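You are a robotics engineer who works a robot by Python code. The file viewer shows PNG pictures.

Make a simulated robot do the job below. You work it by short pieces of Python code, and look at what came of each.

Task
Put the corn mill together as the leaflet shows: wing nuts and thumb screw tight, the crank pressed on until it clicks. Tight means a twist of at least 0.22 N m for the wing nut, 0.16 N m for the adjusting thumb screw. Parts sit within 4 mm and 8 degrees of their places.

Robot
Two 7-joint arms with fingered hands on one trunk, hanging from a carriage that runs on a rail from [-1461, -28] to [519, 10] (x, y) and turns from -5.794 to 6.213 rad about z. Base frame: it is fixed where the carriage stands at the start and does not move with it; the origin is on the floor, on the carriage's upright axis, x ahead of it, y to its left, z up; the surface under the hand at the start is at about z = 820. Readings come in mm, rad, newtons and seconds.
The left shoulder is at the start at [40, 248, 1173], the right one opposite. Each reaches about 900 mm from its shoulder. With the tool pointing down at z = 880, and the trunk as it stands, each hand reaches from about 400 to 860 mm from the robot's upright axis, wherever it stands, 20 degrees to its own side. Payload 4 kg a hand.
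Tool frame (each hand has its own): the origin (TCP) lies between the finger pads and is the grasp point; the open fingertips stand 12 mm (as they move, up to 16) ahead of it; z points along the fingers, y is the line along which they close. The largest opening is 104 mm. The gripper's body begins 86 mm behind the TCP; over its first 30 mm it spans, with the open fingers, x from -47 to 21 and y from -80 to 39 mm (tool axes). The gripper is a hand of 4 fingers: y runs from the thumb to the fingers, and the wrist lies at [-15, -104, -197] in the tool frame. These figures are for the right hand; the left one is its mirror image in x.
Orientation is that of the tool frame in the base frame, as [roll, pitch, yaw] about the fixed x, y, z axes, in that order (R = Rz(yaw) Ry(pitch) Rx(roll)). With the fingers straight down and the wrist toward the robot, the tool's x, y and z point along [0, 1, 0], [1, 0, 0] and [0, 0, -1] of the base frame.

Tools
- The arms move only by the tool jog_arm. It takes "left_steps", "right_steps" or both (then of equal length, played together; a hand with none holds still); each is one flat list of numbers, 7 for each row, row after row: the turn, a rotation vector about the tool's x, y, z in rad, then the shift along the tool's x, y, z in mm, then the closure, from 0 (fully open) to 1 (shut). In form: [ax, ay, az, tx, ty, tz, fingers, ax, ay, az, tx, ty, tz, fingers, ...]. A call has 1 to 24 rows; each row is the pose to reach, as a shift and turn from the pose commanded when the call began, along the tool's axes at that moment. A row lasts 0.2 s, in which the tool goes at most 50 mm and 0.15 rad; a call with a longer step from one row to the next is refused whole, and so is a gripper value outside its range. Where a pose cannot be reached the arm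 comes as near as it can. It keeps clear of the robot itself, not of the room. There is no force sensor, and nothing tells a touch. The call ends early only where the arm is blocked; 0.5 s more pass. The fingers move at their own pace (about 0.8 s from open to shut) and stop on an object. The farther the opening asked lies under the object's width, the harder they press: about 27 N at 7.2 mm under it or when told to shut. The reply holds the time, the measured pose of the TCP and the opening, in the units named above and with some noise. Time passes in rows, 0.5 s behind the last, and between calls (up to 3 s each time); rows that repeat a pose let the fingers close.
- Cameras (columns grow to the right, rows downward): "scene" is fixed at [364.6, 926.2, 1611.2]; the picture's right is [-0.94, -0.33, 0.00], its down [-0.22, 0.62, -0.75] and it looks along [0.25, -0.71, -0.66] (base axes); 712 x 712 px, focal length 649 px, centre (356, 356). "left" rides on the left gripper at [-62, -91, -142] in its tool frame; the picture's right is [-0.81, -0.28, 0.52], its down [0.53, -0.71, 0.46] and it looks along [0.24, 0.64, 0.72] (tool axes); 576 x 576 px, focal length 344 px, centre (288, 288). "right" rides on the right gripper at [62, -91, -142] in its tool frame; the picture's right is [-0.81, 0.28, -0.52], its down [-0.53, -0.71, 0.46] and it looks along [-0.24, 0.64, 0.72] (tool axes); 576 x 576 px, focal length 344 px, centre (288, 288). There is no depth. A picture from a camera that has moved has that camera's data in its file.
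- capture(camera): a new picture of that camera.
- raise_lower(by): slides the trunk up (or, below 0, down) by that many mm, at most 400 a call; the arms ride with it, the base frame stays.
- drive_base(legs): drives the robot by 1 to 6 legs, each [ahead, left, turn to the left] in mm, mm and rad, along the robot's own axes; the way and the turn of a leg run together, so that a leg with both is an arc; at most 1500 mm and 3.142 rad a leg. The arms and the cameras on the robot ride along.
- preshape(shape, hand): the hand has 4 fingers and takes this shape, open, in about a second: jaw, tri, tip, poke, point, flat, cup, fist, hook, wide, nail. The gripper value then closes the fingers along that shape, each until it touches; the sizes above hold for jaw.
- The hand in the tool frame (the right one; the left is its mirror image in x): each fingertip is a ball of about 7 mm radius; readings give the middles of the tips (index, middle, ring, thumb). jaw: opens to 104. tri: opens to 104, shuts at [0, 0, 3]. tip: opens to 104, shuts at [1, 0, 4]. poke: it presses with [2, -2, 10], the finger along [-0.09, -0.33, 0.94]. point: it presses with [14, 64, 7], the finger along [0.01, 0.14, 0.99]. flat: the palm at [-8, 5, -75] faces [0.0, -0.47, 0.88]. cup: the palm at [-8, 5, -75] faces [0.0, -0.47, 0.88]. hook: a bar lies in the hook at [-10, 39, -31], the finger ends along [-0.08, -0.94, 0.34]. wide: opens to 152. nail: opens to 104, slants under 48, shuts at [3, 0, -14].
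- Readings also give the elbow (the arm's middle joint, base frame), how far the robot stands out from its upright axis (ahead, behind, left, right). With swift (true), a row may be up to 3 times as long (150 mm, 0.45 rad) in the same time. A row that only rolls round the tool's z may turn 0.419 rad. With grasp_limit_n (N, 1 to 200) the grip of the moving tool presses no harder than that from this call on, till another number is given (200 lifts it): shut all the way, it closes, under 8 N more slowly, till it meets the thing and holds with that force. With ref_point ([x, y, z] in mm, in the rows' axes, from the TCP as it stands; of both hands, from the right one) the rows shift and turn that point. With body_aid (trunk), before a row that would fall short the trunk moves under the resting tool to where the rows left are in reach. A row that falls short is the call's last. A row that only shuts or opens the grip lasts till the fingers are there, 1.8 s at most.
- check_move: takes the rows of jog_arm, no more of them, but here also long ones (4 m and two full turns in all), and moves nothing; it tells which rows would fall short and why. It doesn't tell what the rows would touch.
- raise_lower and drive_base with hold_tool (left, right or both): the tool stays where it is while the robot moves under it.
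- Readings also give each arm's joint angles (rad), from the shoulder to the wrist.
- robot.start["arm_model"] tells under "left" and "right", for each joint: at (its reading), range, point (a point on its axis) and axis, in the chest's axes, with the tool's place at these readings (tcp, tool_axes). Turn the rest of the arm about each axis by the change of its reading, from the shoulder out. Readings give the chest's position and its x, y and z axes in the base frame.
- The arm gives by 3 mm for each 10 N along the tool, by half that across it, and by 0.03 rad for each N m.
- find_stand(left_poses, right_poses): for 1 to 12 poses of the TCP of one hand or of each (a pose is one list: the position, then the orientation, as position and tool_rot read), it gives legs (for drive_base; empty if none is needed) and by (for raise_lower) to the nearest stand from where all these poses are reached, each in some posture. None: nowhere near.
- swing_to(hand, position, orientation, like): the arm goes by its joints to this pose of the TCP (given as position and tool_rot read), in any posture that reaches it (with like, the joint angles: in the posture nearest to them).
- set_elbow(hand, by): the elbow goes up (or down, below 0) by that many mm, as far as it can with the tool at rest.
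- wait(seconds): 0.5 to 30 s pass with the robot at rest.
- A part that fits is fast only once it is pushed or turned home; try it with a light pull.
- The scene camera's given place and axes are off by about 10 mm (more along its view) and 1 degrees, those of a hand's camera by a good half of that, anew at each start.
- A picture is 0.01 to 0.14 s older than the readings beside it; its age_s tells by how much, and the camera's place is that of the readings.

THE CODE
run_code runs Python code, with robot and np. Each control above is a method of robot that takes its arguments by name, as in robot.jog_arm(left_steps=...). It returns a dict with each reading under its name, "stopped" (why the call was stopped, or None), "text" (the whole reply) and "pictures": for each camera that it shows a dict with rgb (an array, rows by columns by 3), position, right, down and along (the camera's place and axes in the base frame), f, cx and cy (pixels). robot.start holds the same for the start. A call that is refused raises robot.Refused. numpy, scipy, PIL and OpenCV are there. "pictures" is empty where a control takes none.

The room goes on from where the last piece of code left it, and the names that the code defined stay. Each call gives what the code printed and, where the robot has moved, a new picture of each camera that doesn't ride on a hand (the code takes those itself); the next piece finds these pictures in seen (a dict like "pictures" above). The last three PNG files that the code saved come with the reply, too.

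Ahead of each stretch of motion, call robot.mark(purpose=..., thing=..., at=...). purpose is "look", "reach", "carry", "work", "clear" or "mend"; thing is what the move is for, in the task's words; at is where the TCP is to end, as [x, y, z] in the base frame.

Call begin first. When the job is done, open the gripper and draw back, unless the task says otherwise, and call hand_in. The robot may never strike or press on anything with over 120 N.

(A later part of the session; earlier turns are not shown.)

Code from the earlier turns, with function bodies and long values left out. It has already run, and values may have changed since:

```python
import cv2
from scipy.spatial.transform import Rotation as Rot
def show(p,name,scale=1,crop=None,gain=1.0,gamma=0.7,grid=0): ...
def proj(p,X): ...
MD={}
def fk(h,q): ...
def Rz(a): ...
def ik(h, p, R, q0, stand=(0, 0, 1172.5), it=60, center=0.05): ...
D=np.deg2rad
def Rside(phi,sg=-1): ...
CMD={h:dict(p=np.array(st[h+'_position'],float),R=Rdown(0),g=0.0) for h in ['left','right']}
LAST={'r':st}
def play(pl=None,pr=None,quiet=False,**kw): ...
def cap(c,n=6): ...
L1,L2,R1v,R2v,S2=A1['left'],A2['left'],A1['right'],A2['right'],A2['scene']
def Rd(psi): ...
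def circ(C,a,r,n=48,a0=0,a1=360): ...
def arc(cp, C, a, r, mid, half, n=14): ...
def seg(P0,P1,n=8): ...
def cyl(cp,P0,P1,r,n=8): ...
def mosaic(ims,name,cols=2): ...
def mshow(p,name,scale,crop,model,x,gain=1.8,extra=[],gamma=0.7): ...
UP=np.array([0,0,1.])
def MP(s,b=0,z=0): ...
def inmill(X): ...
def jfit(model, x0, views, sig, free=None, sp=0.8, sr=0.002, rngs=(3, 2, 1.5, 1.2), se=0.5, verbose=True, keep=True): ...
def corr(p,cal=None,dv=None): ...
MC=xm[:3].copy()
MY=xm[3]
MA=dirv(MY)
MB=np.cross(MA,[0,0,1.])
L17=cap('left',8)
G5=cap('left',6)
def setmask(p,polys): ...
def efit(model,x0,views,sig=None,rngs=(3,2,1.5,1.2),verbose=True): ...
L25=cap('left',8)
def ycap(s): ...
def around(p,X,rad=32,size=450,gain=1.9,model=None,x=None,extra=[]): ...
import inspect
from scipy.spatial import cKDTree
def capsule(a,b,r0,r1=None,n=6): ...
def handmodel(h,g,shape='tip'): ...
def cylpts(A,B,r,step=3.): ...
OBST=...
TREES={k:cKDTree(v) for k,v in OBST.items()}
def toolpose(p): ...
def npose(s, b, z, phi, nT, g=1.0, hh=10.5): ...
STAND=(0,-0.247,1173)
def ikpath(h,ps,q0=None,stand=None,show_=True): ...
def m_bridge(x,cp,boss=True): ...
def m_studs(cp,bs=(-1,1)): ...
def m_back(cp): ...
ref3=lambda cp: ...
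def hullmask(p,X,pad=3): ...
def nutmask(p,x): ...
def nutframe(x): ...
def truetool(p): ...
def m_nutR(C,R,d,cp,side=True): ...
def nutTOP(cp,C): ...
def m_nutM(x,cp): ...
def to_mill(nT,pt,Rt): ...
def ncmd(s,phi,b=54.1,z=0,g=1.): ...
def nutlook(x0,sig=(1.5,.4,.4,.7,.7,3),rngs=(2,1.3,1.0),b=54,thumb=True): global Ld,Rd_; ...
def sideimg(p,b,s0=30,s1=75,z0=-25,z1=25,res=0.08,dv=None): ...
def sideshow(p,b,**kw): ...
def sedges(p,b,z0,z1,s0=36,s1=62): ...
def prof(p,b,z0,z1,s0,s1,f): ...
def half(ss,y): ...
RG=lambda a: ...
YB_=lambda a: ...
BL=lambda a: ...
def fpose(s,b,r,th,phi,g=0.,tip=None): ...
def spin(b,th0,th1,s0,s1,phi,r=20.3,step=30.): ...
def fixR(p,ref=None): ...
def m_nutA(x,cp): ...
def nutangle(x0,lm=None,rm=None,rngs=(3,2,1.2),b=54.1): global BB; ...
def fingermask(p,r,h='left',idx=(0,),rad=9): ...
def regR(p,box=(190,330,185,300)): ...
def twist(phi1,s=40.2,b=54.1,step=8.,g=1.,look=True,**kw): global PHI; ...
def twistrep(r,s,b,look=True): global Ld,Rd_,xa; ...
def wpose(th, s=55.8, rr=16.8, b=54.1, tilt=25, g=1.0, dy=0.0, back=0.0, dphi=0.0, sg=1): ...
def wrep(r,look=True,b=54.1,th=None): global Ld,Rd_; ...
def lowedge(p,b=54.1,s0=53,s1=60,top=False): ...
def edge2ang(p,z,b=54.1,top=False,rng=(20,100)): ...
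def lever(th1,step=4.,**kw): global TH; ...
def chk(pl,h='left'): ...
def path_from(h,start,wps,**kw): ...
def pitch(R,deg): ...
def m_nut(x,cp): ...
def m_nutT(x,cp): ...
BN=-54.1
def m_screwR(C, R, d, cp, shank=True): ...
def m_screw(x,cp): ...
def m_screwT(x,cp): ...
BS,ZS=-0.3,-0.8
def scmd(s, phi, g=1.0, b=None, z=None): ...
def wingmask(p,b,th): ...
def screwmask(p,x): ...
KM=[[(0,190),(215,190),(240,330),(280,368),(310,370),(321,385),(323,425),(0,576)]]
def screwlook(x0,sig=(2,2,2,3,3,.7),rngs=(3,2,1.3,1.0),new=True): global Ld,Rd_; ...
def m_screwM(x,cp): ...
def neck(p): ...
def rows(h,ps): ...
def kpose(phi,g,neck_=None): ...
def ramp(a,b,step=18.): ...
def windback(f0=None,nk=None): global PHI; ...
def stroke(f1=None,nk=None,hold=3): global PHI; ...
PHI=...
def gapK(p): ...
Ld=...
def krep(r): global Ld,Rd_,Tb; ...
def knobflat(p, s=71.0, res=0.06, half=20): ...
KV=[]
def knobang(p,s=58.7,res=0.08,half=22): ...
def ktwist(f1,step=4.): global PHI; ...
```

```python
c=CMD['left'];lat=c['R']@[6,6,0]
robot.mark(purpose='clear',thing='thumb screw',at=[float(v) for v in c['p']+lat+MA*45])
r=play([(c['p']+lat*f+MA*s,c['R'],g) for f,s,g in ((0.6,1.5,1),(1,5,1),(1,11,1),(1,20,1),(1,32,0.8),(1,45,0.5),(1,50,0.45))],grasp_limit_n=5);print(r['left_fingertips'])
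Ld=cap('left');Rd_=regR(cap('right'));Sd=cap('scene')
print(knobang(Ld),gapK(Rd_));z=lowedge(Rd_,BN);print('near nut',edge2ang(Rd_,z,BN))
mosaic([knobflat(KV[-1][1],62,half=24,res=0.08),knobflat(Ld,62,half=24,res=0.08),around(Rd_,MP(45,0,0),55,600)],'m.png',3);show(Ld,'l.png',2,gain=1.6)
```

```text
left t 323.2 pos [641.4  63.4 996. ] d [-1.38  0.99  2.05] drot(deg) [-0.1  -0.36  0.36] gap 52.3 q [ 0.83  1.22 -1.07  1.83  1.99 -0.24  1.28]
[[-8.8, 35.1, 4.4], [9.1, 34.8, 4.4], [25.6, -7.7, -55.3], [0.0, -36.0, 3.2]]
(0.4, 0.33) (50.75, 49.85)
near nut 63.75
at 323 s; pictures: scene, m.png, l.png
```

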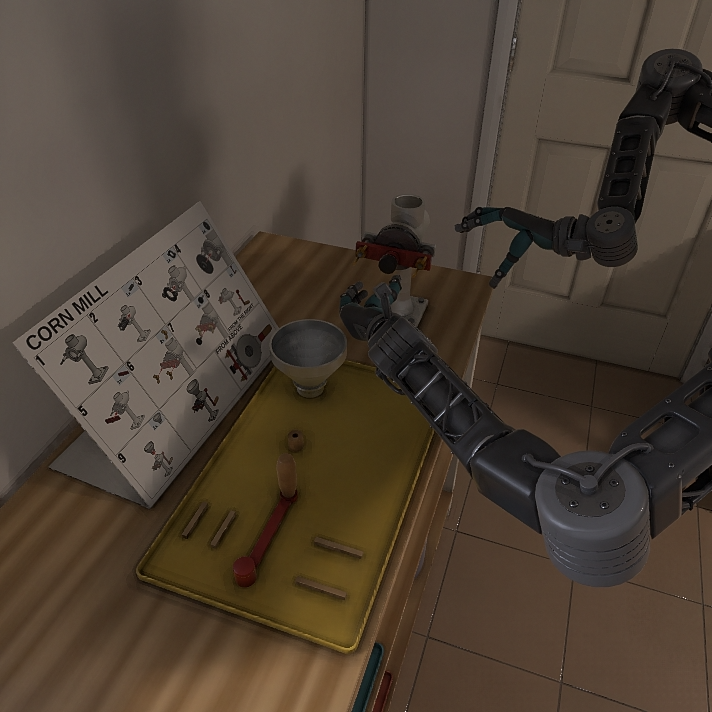

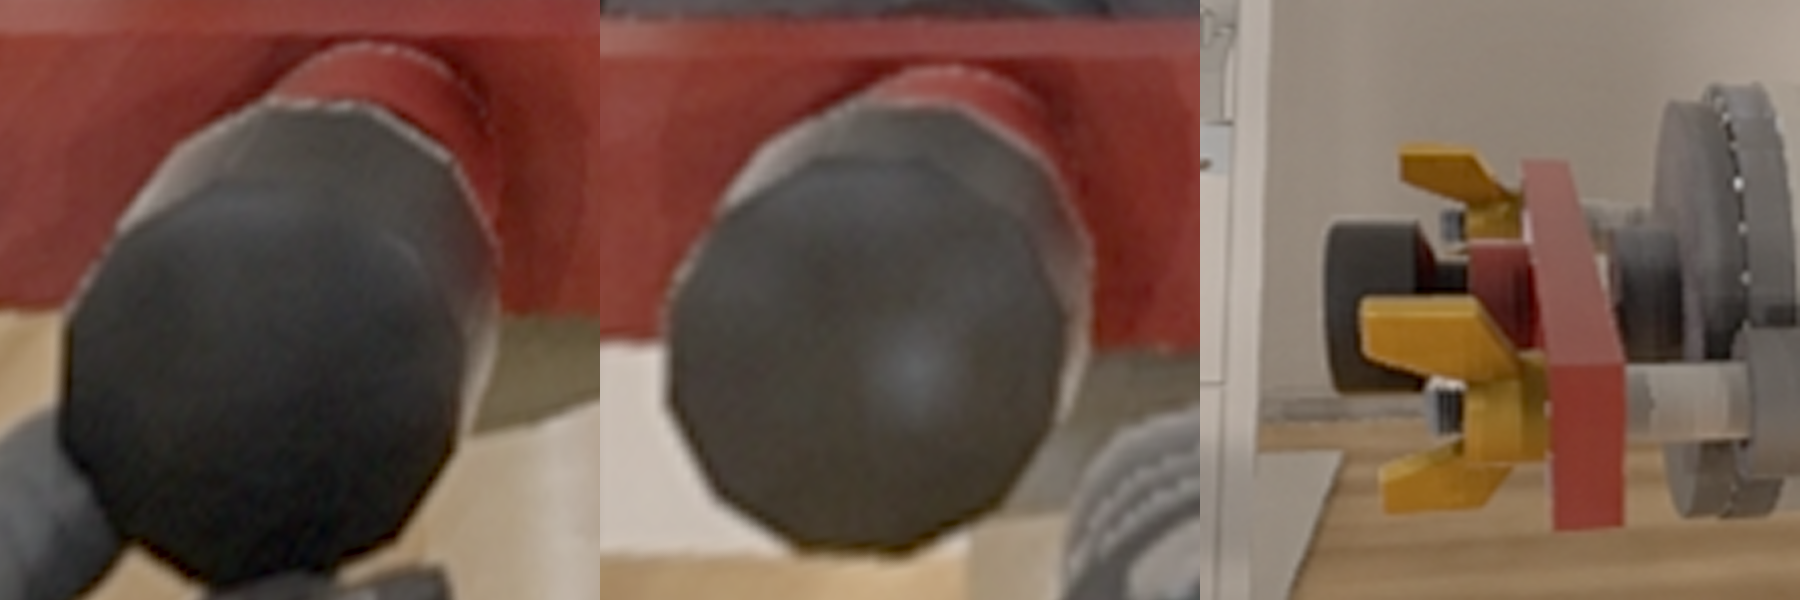

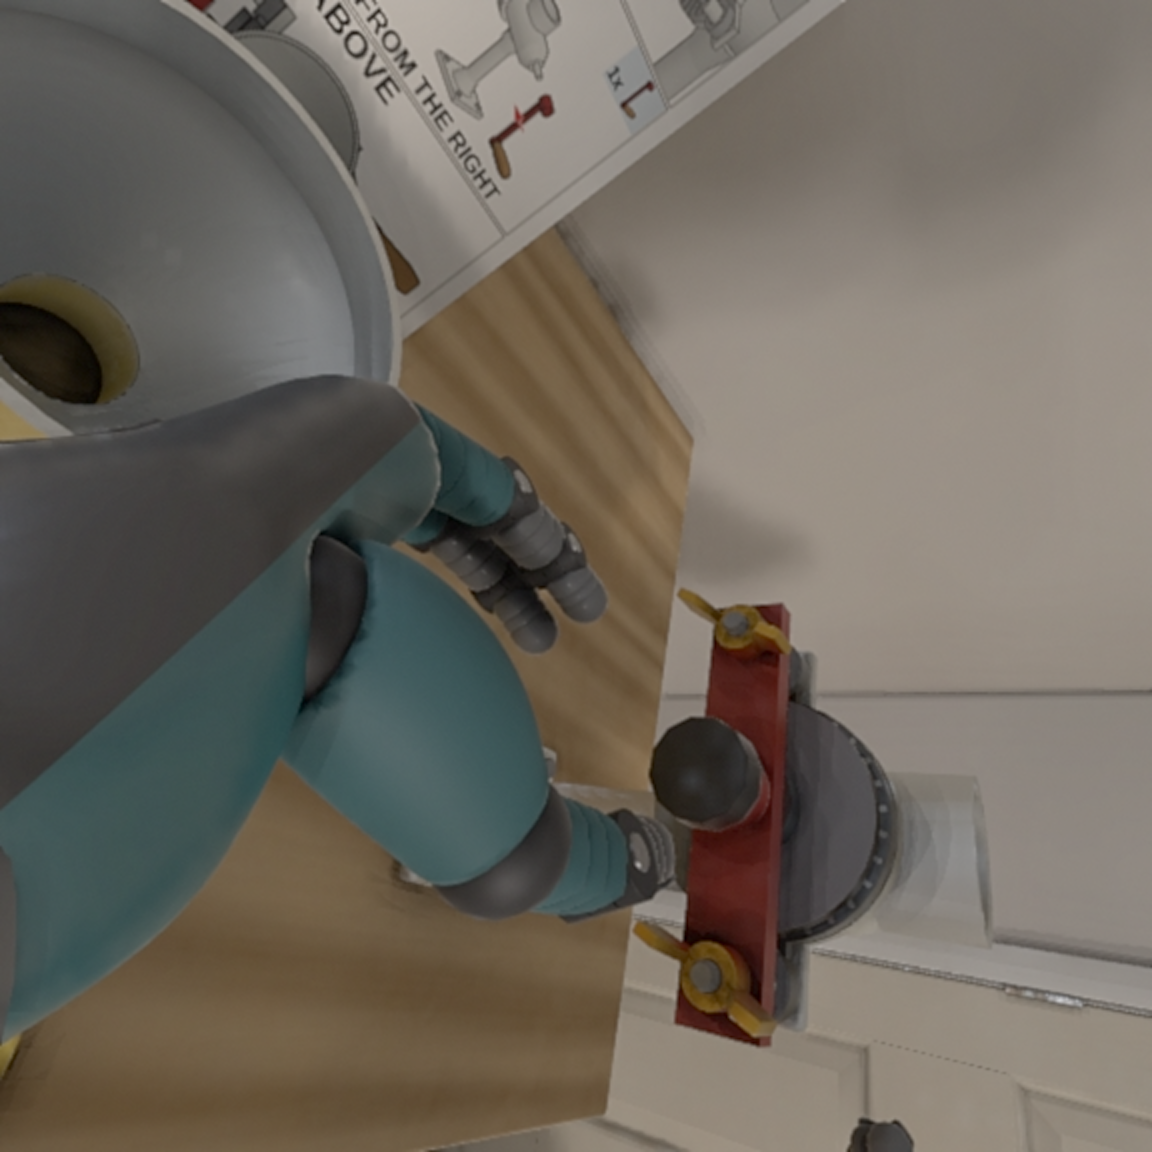

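```python
def m_knob(x,cp):
    # b,z offset, angle (clockwise from the front), apothem
    out=[];c=inmill(cp['position']);rc=x[3]/np.cos(D(15))
    for s,sg in ((58.7,1),(70.3,-1)):
        V=[MP(s,BS+x[0]-rc*np.cos(D(30*i+15+x[2])),ZS+x[1]-rc*np.sin(D(30*i+15+x[2]))) for i in range(13)]
        for i in range(12):
            nb,nz=-np.cos(D(30*i+30+KA0)),-np.sin(D(30*i+30+KA0))
            if sg*((c[1]*nb+c[2]*nz)-15)>12: a,b=V[i],V[i+1];out.append(seg(a+(b-a)*.15,a+(b-a)*.85,6))
    return out
ims=[]
for name,p,a0 in [(v[0],v[1],a) for v,a in zip(KV,(-2,-2,-2,3,5))]+[('now',Ld,3)]:
    KA0=a0;setmask(p,KM+[[(0,190),(300,280),(305,322),(280,335),(262,345),(0,400)]] if name!='now' else [])
    x=efit(m_knob,np.array([0,0,a0,15.]),[p],sig=np.array([2,2,6,.3]),rngs=(3,2,1.2),verbose=False);print(name,x)
    ims.append(around(p,MP(65,0,0),22,600,gain=2.6,model=m_knob,x=x))
mosaic(ims,'m.png',3)
```

```text
70.0 [-0.53 -1.33 -1.34 15.78]
70.0 [-0.55 -1.38 -0.4  15.8 ]
56.0 [ 1.19 -0.56 -1.64 15.65]
42.0 [ 0.11  0.46  1.93 15.5 ]
31.0 [ 0.16 -1.04  2.39 15.57]
now [ 0.66 -0.27  2.81 15.54]
at 323 s; pictures: m.png
```

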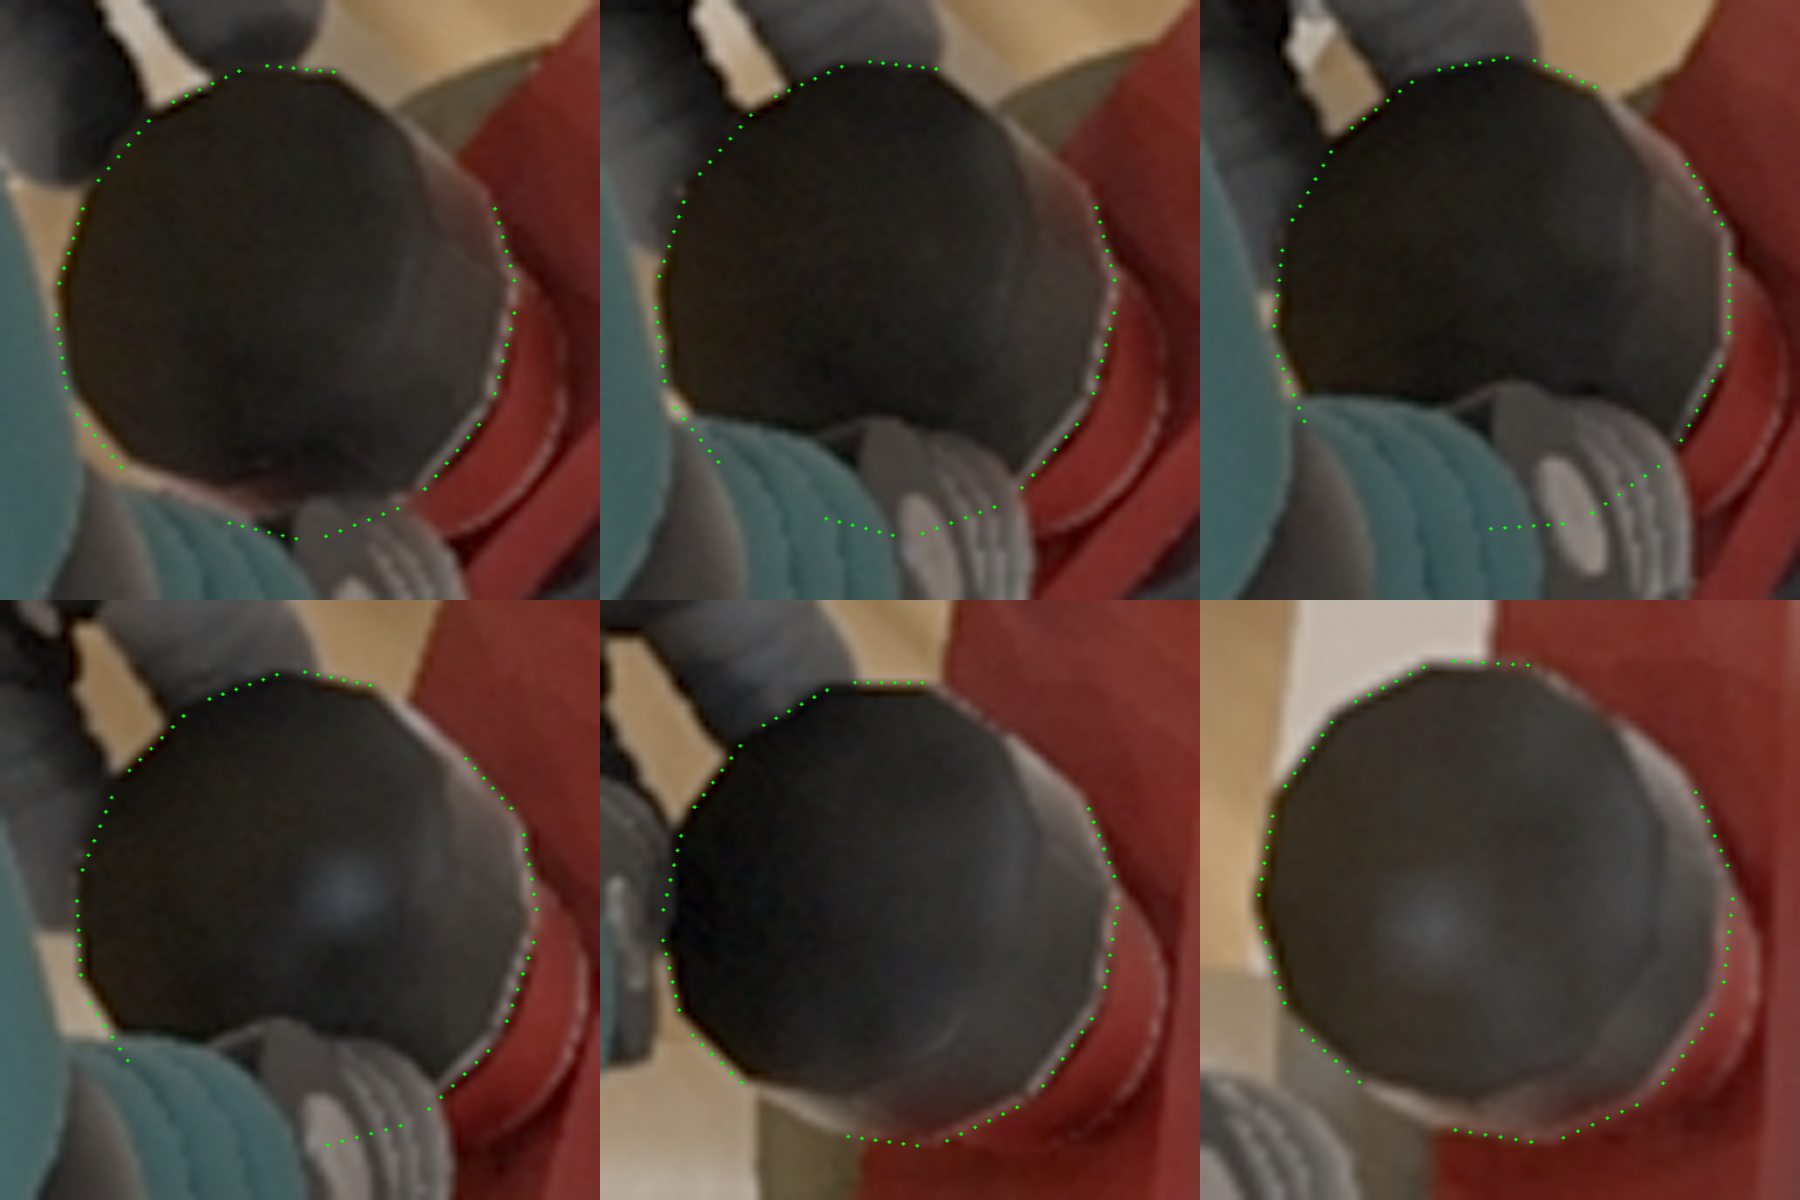

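```python
Sk=cap('scene',12)
views={k_:v for k_,v in globals().items() if isinstance(v,dict) and 'rgbf' in v and 'cam' in v}
good=[]
for k_,v in views.items():
    cp=corr(v);X=np.array([[659,535,840],[660,465,835],[661,396,870]]);u=proj(cp,X);z=(X-cp['position'])@cp['along']
    if (z>30).all() and (u>5).all() and (u<v['rgb'].shape[0]-5).all() and v['cam']!='scene': good.append((k_,v['cam'],z.round(),u.round().tolist()))
for g in good: print(g)
a=around(Sk,[660,470,860],105,950,gain=1.9)
b=mshow(Ld,None,6.33,(195,0,345,100),None,0)
mosaic([a,cv2.rotate(mshow(Ld,None,9.5,(205,0,305,100),None,0),cv2.ROTATE_90_COUNTERCLOCKWISE)],'m.png',2)
```

```text
('L', 'left', array([590., 577., 536.]), [[299.0, 370.0], [334.0, 350.0], [361.0, 321.0]])
('t', 'left', array([590., 577., 536.]), [[298.0, 371.0], [334.0, 351.0], [361.0, 321.0]])
('L1', 'left', array([443., 430., 388.]), [[334.0, 397.0], [382.0, 371.0], [425.0, 332.0]])
('L2', 'left', array([293., 280., 239.]), [[385.0, 466.0], [461.0, 429.0], [544.0, 376.0]])
('L5', 'left', array([419., 406., 364.]), [[68.0, 557.0], [111.0, 536.0], [126.0, 515.0]])
('L6', 'left', array([398., 353., 280.]), [[250.0, 189.0], [289.0, 205.0], [318.0, 197.0]])
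('G2', 'left', array([355., 310., 237.]), [[213.0, 148.0], [252.0, 160.0], [276.0, 136.0]])
('G3', 'left', array([384., 339., 266.]), [[237.0, 174.0], [276.0, 189.0], [303.0, 176.0]])
('L12', 'left', array([512., 489., 438.]), [[44.0, 486.0], [75.0, 478.0], [82.0, 467.0]])
('L13', 'left', array([515., 492., 441.]), [[40.0, 488.0], [72.0, 480.0], [78.0, 469.0]])
('L14', 'left', array([523., 500., 449.]), [[32.0, 491.0], [63.0, 483.0], [67.0, 473.0]])
('L15', 'left', array([526., 502., 451.]), [[34.0, 490.0], [64.0, 482.0], [69.0, 472.0]])
('L16', 'left', array([453., 437., 394.]), [[65.0, 545.0], [105.0, 528.0], [117.0, 509.0]])
('L17', 'left', array([279., 268., 229.]), [[303.0, 250.0], [376.0, 196.0], [439.0, 92.0]])
('G4', 'left', array([245., 234., 196.]), [[268.0, 211.0], [349.0, 146.0], [418.0, 16.0]])
('G5', 'left', array([270., 260., 222.]), [[291.0, 243.0], [365.0, 186.0], [429.0, 77.0]])
('L25', 'left', array([314., 302., 262.]), [[122.0, 386.0], [183.0, 348.0], [215.0, 285.0]])
('G6', 'left', array([282., 270., 230.]), [[79.0, 373.0], [144.0, 329.0], [174.0, 254.0]])
('G7', 'left', array([309., 297., 256.]), [[115.0, 383.0], [175.0, 343.0], [206.0, 278.0]])
('G8', 'left', array([296., 281., 238.]), [[94.0, 357.0], [156.0, 319.0], [187.0, 248.0]])
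('T', 'left', array([1286., 1236., 1217.]), [[227.0, 395.0], [229.0, 412.0], [238.0, 433.0]])
('G9', 'left', array([302., 287., 245.]), [[105.0, 361.0], [166.0, 324.0], [198.0, 256.0]])
('G10', 'left', array([302., 287., 245.]), [[104.0, 361.0], [166.0, 325.0], [197.0, 256.0]])
('L32', 'left', array([366., 352., 309.]), [[21.0, 421.0], [68.0, 392.0], [80.0, 348.0]])
('Tc', 'left', array([1286., 1236., 1217.]), [[227.0, 395.0], [229.0, 412.0], [238.0, 433.0]])
('Td', 'left', array([1286., 1236., 1217.]), [[227.0, 395.0], [229.0, 412.0], [238.0, 433.0]])
('Tb', 'left', array([1286., 1236., 1217.]), [[227.0, 395.0], [229.0, 412.0], [238.0, 433.0]])
at 323 s; pictures: m.png
```

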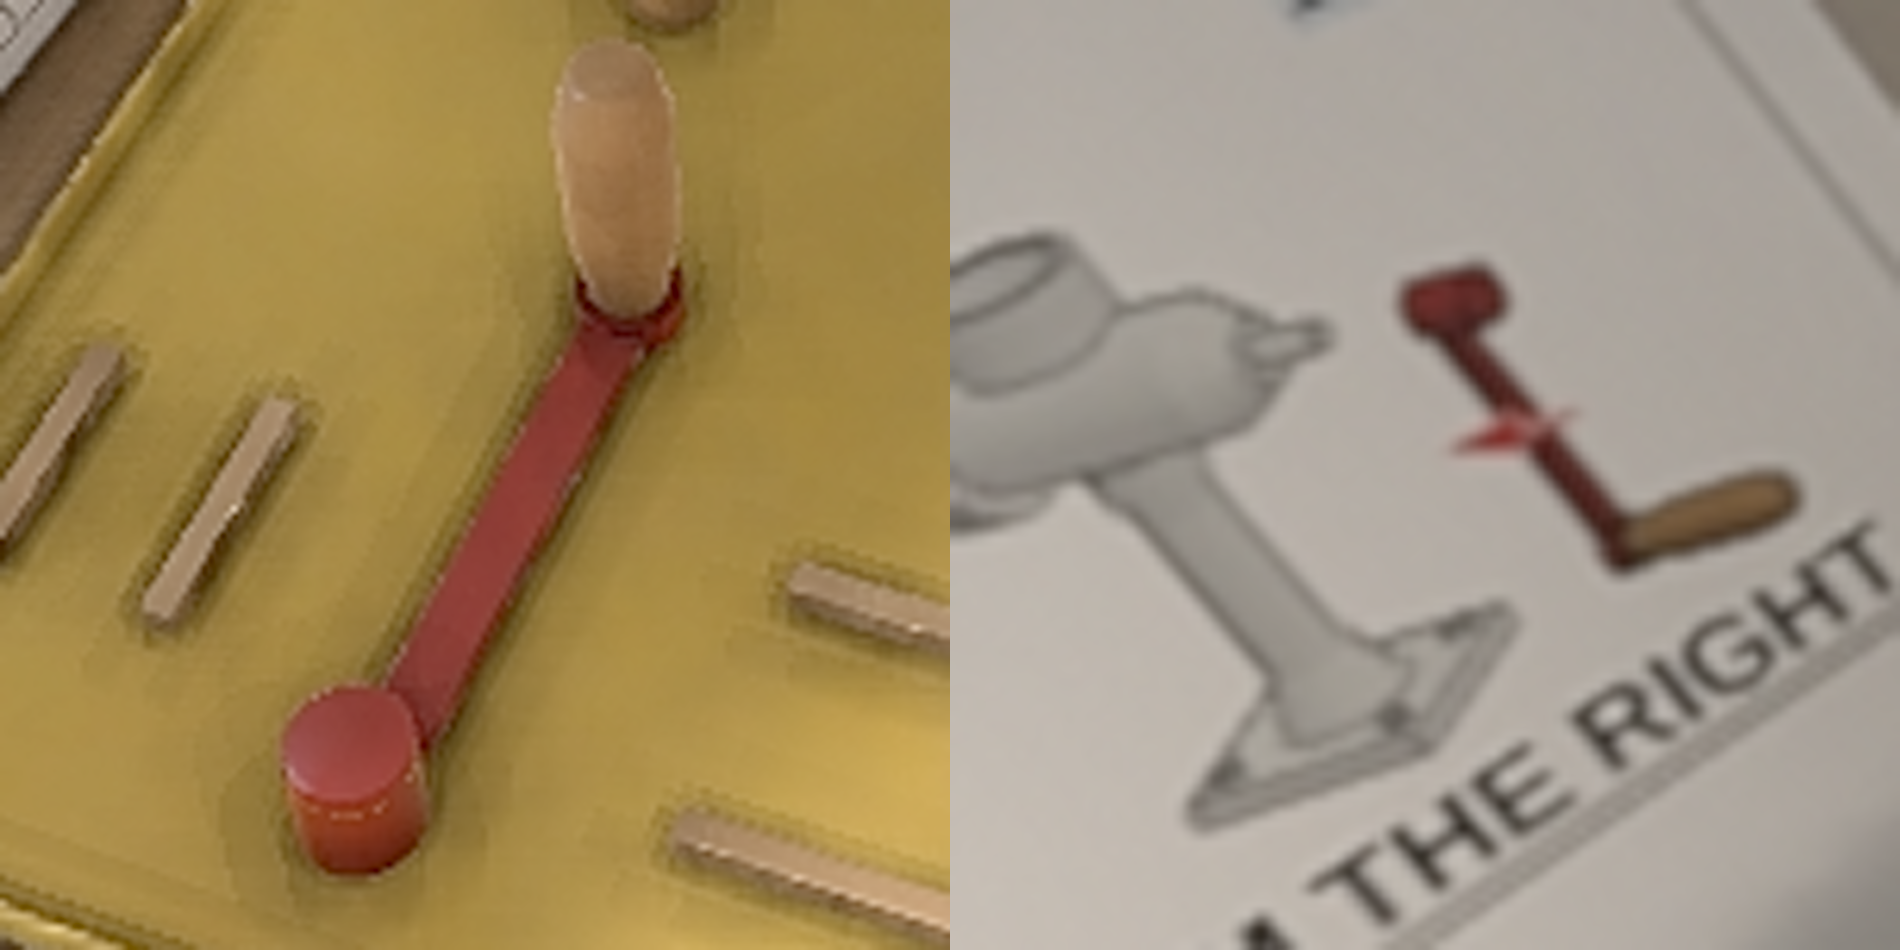

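```python
mosaic([around(v,[660,465,858],100,900,gain=1.9) for v in (L17,L2,G5,L25)],'m.png',2)
```

```text
at 323 s; pictures: m.png
```

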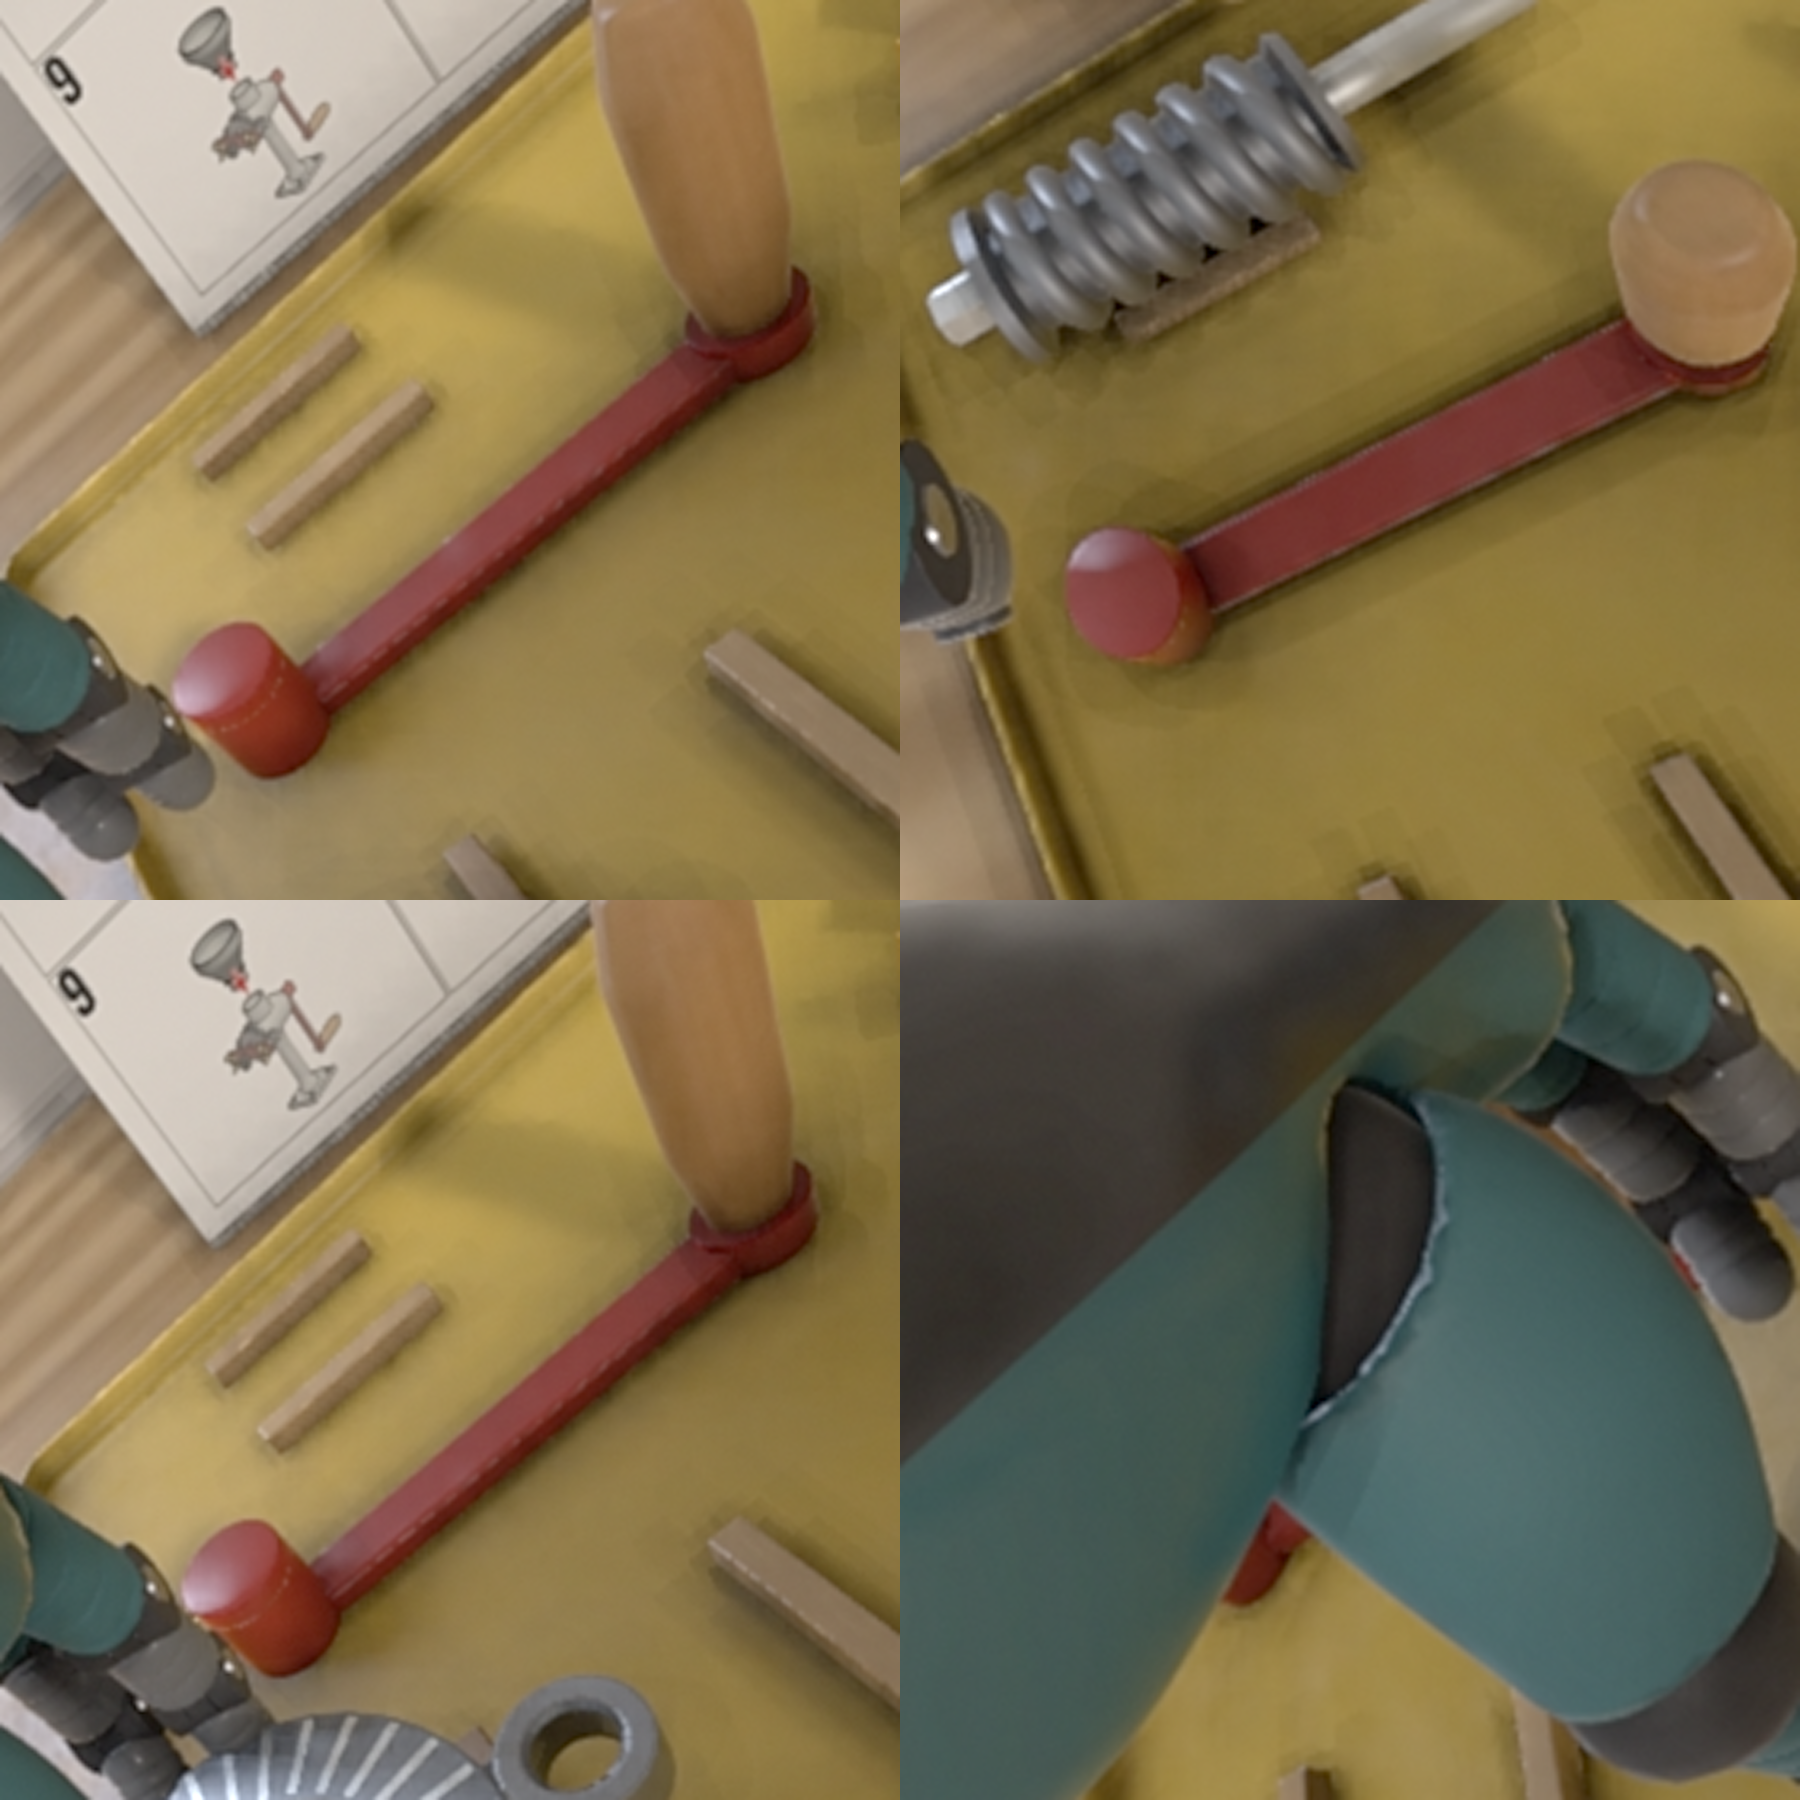

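```python
def m_crankR(C,R,d,cp,handle=True):
    # C: centre of the socket's face; R columns: across, toward the handle, hub axis (away from the socket)
    rh,hh,L,w,t,rb,hb=d;u,v,n=R.T;wv=cp['position']-C;top=(wv@n)>hh+10;out=[]
    out+=[circ(C+n*(hh-.7),n,rh-.3,36) if top else arc(cp,C+n*hh,n,rh-.5,0,70,14)]+cyl(cp,C+n*(t+2),C+n*(hh-3),rh,6)+[arc(cp,C,n,rh-.2,0,50,10)]
    sg=np.sign(wv@u)
    for k in (-1,1): out+=[seg(C+v*16+k*u*w+n*(t if (wv@n>t or k==sg) else 0),C+v*(L-18)+k*u*w+n*(t if (wv@n>t or k==sg) else 0),22)]
    out+=[seg(C+v*16+sg*u*w,C+v*(L-18)+sg*u*w,22)]
    if handle: out+=cyl(cp,C+v*L+n*52,C+v*L+n*66,rb,5)+[arc(cp,C+v*L,n,hb,0,50,8)]
    return out
def m_crank(x,cp):
    v=np.array([np.cos(D(x[3])),np.sin(D(x[3])),0]);return m_crankR(x[:3],np.stack([np.cross(v,UP),v,UP],1),x[4:],cp)
for v in (L17,L2,G5,Sk): setmask(v,[])
xc=jfit(m_crank,np.array([658.8,535,824.5,-89.1,13.7,29.5,139.5,9,7.5,13,14]),[L17,L2,G5,Sk],np.r_[2,2,1,2,1,2,2,1.5,1.5,1,1.5],rngs=(3,2,1.5,1.2))
mosaic([around(v,[660,465,858],100,900,gain=1.9,model=m_crank,x=xc) for v in (L17,L2,Sk)][:2],'m.png',2)
qR=np.array(LAST['r']['right_joint angles']);print(qR,MD['right']['rng'].T)
def mirror(q): return q
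seedsR=[np.array(s) for s in ([1.0,1.0,-1.1,1.5,0.8,-1.1,0.9],[0.7,0.9,-1.0,1.5,0.7,0.7,1.3],[1,1,1.1,1.5,-0.8,-1.1,-0.9],[1,1,1.1,1.5,-0.8,1.1,-0.9],[1,1,-1.1,1.5,-0.8,1.1,-0.9],qR)]
pC=np.array([658.8,535,848.])
for hd in (0.5,0.7,0.9,1.1):
    for xx in (0,100):
        res=[ik('right',pC,Rd(90.9),s,(xx,hd,1173),it=100) for s in seedsR];res=[o for o in res if o[1]<1]
        print('pick',hd,xx,[(o[0].round(2).tolist(),round(o[2],2)) for o in sorted(res,key=lambda o:-o[2])[:2]])
RM=Rz(D(MY))@Rside(-90,1)
for hd in (-0.5,-0.25,0,0.25,0.5):
    res=[ik('right',MP(-165,0,0),RM,s,(0,hd,1173),it=100) for s in seedsR];res=[o for o in res if o[1]<1]
    print('mill',hd,[(o[0].round(2).tolist(),round(o[2],2),o[3].round().tolist()) for o in sorted(res,key=lambda o:-o[2])[:2]])
```

```text
dv left [-0.28  0.58 -0.  ] [-0.12  0.41 -0.35]
  dv left [-0.59 -1.07 -1.19] [0.62 0.   0.56]
  dv left [-0.54  0.53 -1.2 ] [-0.11  0.75 -0.19]
fit [658.44 534.67 824.84 -88.79  13.95  29.33 140.97   8.02   5.53  13.65
  13.84] 
 sd [0.23 0.28 0.59 0.07 0.04 0.15 0.31 0.04 0.11 0.07 0.16]
[ 1.77  0.32 -1.99  2.15 -2.86  1.6  -0.61] [[-1.15 -0.4  -2.57  0.03 -2.86 -2.01 -3.  ]
 [ 2.97  2.57  2.57  2.51  2.86  2.01  3.  ]]
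pick 0.5 0 []
pick 0.5 100 []
pick 0.7 0 []
pick 0.7 100 []
pick 0.9 0 []
pick 0.9 100 [([1.26, 0.14, -1.1, 0.52, 1.33, -0.91, -0.47], np.float64(0.48)), ([1.44, 0.17, -1.82, 0.52, -1.1, 0.73, 2.64], np.float64(0.36))]
pick 1.1 0 []
pick 1.1 100 [([1.12, 0.59, -1.08, 1.02, 1.26, -0.92, -0.19], np.float64(0.98)), ([0.83, 0.13, -0.01, 1.02, 0.43, -1.29, -0.56], np.float64(0.54))]
mill -0.5 []
mill -0.25 []
mill 0 []
mill 0.25 [([0.78, 0.81, -0.82, 0.73, 0.19, 1.74, 1.32], np.float64(0.26), [332.0, -399.0, 1018.0]), ([0.8, 0.83, -0.88, 0.73, 0.24, 1.75, 1.31], np.float64(0.26), [334.0, -401.0, 1022.0])]
mill 0.5 [([0.22, 1.2, -0.52, 1.03, 0.45, 1.73, 1.16], np.float64(0.28), [345.0, -432.0, 1049.0]), ([0.38, 1.27, -0.82, 1.03, 0.59, 1.77, 1.09], np.float64(0.24), [355.0, -434.0, 1071.0])]
at 323 s; pictures: m.png
```

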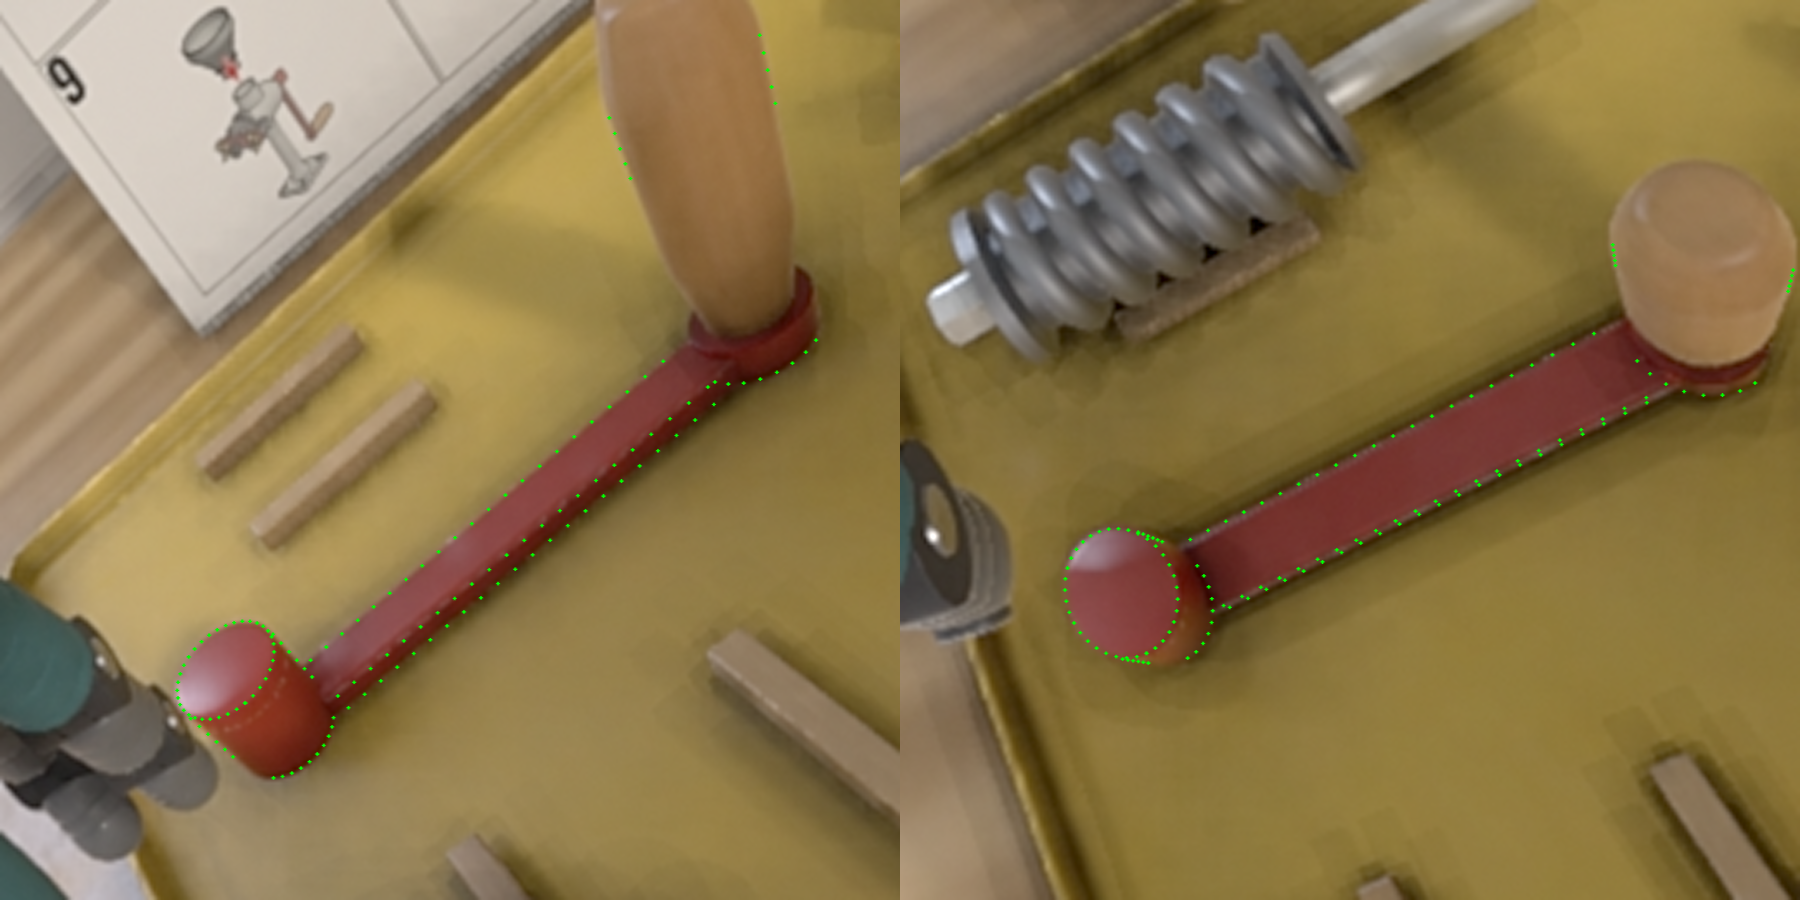

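```python
def best(h,p,R,st,seeds):
    res=[ik(h,p,R,s,st,it=70) for s in seeds];res=[o for o in res if o[1]<1]
    return max(res,key=lambda o:o[2]) if res else None
sp=[np.array([1.12,0.59,-1.08,1.02,1.26,-0.92,-0.19])];sm=[np.array([0.78,0.81,-0.82,0.73,0.19,1.74,1.32])]
fm=lambda o:None if o is None else (round(float(o[2]),2),o[0].round(2).tolist(),o[3].round().tolist())
for xx in (100,150,200):
    for hd in (0.7,0.85,1.0,1.15): print('pick',xx,hd,fm(best('right',pC+[0,0,30],Rd(91.2),(xx,hd,1173),sp)))
for xx in (100,150,200):
    for hd in (-0.25,0,0.2,0.4): print('mill',xx,hd,fm(best('right',MP(-180,0,0),RM,(xx,hd,1173),sm)),fm(best('right',MP(-130,0,0),RM,(xx,hd,1173),sm))[0] if best('right',MP(-130,0,0),RM,(xx,hd,1173),sm) else None)
```

```text
pick 100 0.7 None
pick 100 0.85 (0.3, [1.34, 0.0, -1.07, 0.33, 1.36, -0.94, -0.58], [505.0, 125.0, 1113.0])
pick 100 1.0 (0.81, [1.21, 0.41, -1.08, 0.86, 1.26, -0.98, -0.28], [577.0, 92.0, 1078.0])
pick 100 1.15 (1.03, [1.12, 0.7, -1.04, 1.13, 1.25, -0.98, -0.14], [616.0, 83.0, 1071.0])
pick 150 0.7 None
pick 150 0.85 (0.55, [1.26, 0.15, -1.16, 0.76, 1.25, -0.95, -0.25], [586.0, 90.0, 1085.0])
pick 150 1.0 (0.85, [1.18, 0.45, -1.12, 1.07, 1.18, -0.98, -0.08], [633.0, 81.0, 1069.0])
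pick 150 1.15 (1.03, [1.1, 0.72, -1.09, 1.29, 1.17, -0.98, 0.04], [668.0, 78.0, 1068.0])
pick 200 0.7 (0.28, [1.31, -0.12, -1.27, 0.6, 1.3, -0.91, -0.26], [584.0, 91.0, 1099.0])
pick 200 0.85 (0.6, [1.23, 0.19, -1.21, 0.97, 1.16, -0.96, -0.04], [643.0, 80.0, 1076.0])
pick 200 1.0 (0.86, [1.17, 0.46, -1.17, 1.22, 1.1, -0.99, 0.09], [683.0, 78.0, 1064.0])
pick 200 1.15 (1.01, [1.1, 0.71, -1.12, 1.42, 1.08, -1.0, 0.21], [716.0, 81.0, 1065.0])
mill 100 -0.25 (0.15, [1.04, 0.25, -1.02, 0.44, 0.02, 1.85, 1.4], [340.0, -371.0, 1023.0]) 0.31
mill 100 0 (0.38, [0.73, 0.74, -0.84, 1.02, 0.1, 1.63, 1.33], [325.0, -448.0, 996.0]) 0.49
mill 100 0.2 (0.41, [0.41, 1.04, -0.65, 1.25, 0.25, 1.59, 1.21], [335.0, -480.0, 1018.0]) 0.52
mill 100 0.4 (0.3, [-0.05, 1.39, -0.52, 1.4, 0.58, 1.71, 0.94], [378.0, -493.0, 1097.0]) 0.42
mill 150 -0.25 (0.36, [0.86, 0.49, -0.98, 0.94, 0.03, 1.65, 1.37], [324.0, -434.0, 991.0]) 0.47
mill 150 0 (0.46, [0.57, 0.88, -0.79, 1.28, 0.15, 1.55, 1.26], [329.0, -482.0, 997.0]) 0.56
mill 150 0.2 (0.44, [0.22, 1.18, -0.61, 1.47, 0.34, 1.57, 1.08], [351.0, -510.0, 1043.0]) 0.55
mill 150 0.4 (0.21, [-0.02, 1.58, -0.79, 1.59, 0.71, 1.8, 0.72], [430.0, -501.0, 1155.0]) 0.35
mill 200 -0.25 (0.45, [0.73, 0.65, -0.95, 1.23, 0.05, 1.56, 1.34], [323.0, -467.0, 981.0]) 0.55
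mill 200 0 (0.49, [0.42, 1.02, -0.75, 1.49, 0.2, 1.51, 1.18], [338.0, -509.0, 1010.0]) 0.6
mill 200 0.2 (0.41, [0.06, 1.35, -0.62, 1.64, 0.45, 1.59, 0.92], [380.0, -532.0, 1085.0]) 0.54
mill 200 0.4 (0.16, [0.1, 1.7, -1.05, 1.74, 0.72, 1.85, 0.56], [473.0, -504.0, 1189.0]) 0.29
at 323 s; pictures: none, as the robot has not moved
```

```python
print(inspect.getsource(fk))
def armpts(h,q,st):
    x,Rt,P,A=fk(h,np.array(q,float));C=np.array([st[0],st[0]*0.019,st[2]]);Rc=Rz(st[1]);P=np.array(P)@Rc.T+C
    p=Rc@x+C;R=Rc@Rt;W=p+R@np.array([15 if h=='left' else -15,-104,-197])
    return p,R,np.r_[capsule(P[1],P[3],62,62,8),capsule(P[3],W,55,42,8)]
def armclear(h,qs,sts,shape='tri',g=0.5,load=None,thr=60,skip=('screw',),ret=False):
    bestd={}
    for i,(q,st) in enumerate(zip(qs,sts)):
        p,R,S=armpts(h,q,st);parts={'arm':S}
        for k_,v in handmodel(h,g,shape).items(): parts[k_]=np.c_[p+v[:,:3]@R.T,v[:,3]]
        if load is not None: parts['load']=np.c_[p+load[:,:3]@R.T,load[:,3]]
        for part,S in parts.items():
            ds={k_:(T.query(S[:,:3])[0]-S[:,3]).min() for k_,T in TREES.items() if k_ not in skip}
            ds['table']=np.where(S[:,0]>475-S[:,3],S[:,2]-S[:,3]-826,999).min()
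            for k_,d in ds.items():
                if d<bestd.get((k_,part),(1e9,))[0]: bestd[(k_,part)]=(d,i)
    if ret: return min(v[0] for v in bestd.values())
    print('  ',{k_:(round(float(v[0])),v[1]) for k_,v in sorted(bestd.items(),key=lambda kv:kv[1][0]) if v[0]<thr},'of',len(qs))
OBST['knob']=cylpts(MP(50,0,0),MP(72,0,0),16);TREES['knob']=cKDTree(OBST['knob']);del TREES['screw']
def tw(p,R,hd): return Rz(hd)@np.array(p,float),Rz(hd)@R
for hd in (1.2,1.3,1.4): print('pick x=0',hd,fm(best('right',pC+[0,0,30],Rd(91.2),(0,hd,1173),sp)))
for hd in (0.2,0.3,0.4): print('mill x=0',hd,fm(best('right',MP(-185,0,0),RM,(0,hd,1173),sm)),fm(best('right',MP(-130,0,0),RM,(0,hd,1173),sm)))
H1=1.3
for pt_ in ((430,-260,1000),(420,-300,1000),(380,-300,980)):
    p,R=tw(pt_,Rd(17),-0.247);o=best('right',p,R,STAND,sp);print(pt_,fm(o))
    armclear('right',[o[0]]*20,[(0,h_,1173) for h_ in np.linspace(-0.247,H1,20)],thr=80)
    armclear('right',[qR+(o[0]-qR)*t for t in np.linspace(0,1,30)],[STAND]*30,g=0,shape='jaw',thr=80)
print(robot.find_stand(right_poses=[list(map(float,np.r_[pC,Rot.from_matrix(Rd(91.2)).as_euler('xyz')]))])['text'])
```

```text
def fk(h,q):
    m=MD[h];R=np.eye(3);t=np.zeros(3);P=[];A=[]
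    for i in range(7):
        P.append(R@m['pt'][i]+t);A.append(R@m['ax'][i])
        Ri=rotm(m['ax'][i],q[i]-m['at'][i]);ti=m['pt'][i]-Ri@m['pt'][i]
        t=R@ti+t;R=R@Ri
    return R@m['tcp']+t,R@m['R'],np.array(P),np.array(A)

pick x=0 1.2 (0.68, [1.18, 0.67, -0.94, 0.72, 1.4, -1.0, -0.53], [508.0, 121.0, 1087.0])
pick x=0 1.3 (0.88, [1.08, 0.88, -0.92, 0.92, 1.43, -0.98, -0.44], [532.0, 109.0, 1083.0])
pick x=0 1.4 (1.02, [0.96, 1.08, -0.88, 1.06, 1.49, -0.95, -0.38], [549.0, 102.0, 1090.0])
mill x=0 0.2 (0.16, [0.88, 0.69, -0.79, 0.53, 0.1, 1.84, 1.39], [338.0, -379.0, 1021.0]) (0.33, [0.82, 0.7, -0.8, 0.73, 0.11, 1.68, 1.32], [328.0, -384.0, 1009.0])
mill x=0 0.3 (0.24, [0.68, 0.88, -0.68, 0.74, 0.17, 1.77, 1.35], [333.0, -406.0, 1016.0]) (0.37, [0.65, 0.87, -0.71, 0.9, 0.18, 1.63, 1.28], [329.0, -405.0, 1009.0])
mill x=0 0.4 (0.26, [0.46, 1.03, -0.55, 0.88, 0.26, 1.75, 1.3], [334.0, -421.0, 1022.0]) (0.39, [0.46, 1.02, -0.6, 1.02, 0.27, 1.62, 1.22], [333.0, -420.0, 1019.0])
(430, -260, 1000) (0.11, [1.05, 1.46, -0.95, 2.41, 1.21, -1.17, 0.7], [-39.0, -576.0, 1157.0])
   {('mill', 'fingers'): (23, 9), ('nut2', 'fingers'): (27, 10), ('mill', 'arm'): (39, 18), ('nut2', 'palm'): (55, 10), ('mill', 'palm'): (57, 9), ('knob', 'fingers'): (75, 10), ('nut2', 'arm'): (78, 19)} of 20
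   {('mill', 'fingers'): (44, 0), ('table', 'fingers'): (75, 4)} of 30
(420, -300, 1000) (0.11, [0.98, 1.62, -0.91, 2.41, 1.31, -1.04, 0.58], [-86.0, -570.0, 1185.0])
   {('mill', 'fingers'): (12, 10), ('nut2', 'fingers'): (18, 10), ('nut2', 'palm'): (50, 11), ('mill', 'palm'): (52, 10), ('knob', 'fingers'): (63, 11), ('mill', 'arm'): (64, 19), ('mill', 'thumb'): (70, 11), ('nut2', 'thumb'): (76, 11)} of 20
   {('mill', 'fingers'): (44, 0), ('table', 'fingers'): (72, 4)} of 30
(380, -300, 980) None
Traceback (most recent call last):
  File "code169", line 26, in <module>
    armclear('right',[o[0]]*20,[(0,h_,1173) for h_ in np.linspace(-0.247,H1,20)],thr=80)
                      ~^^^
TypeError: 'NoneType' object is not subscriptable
at 323 s; pictures: none, as the robot has not moved
```

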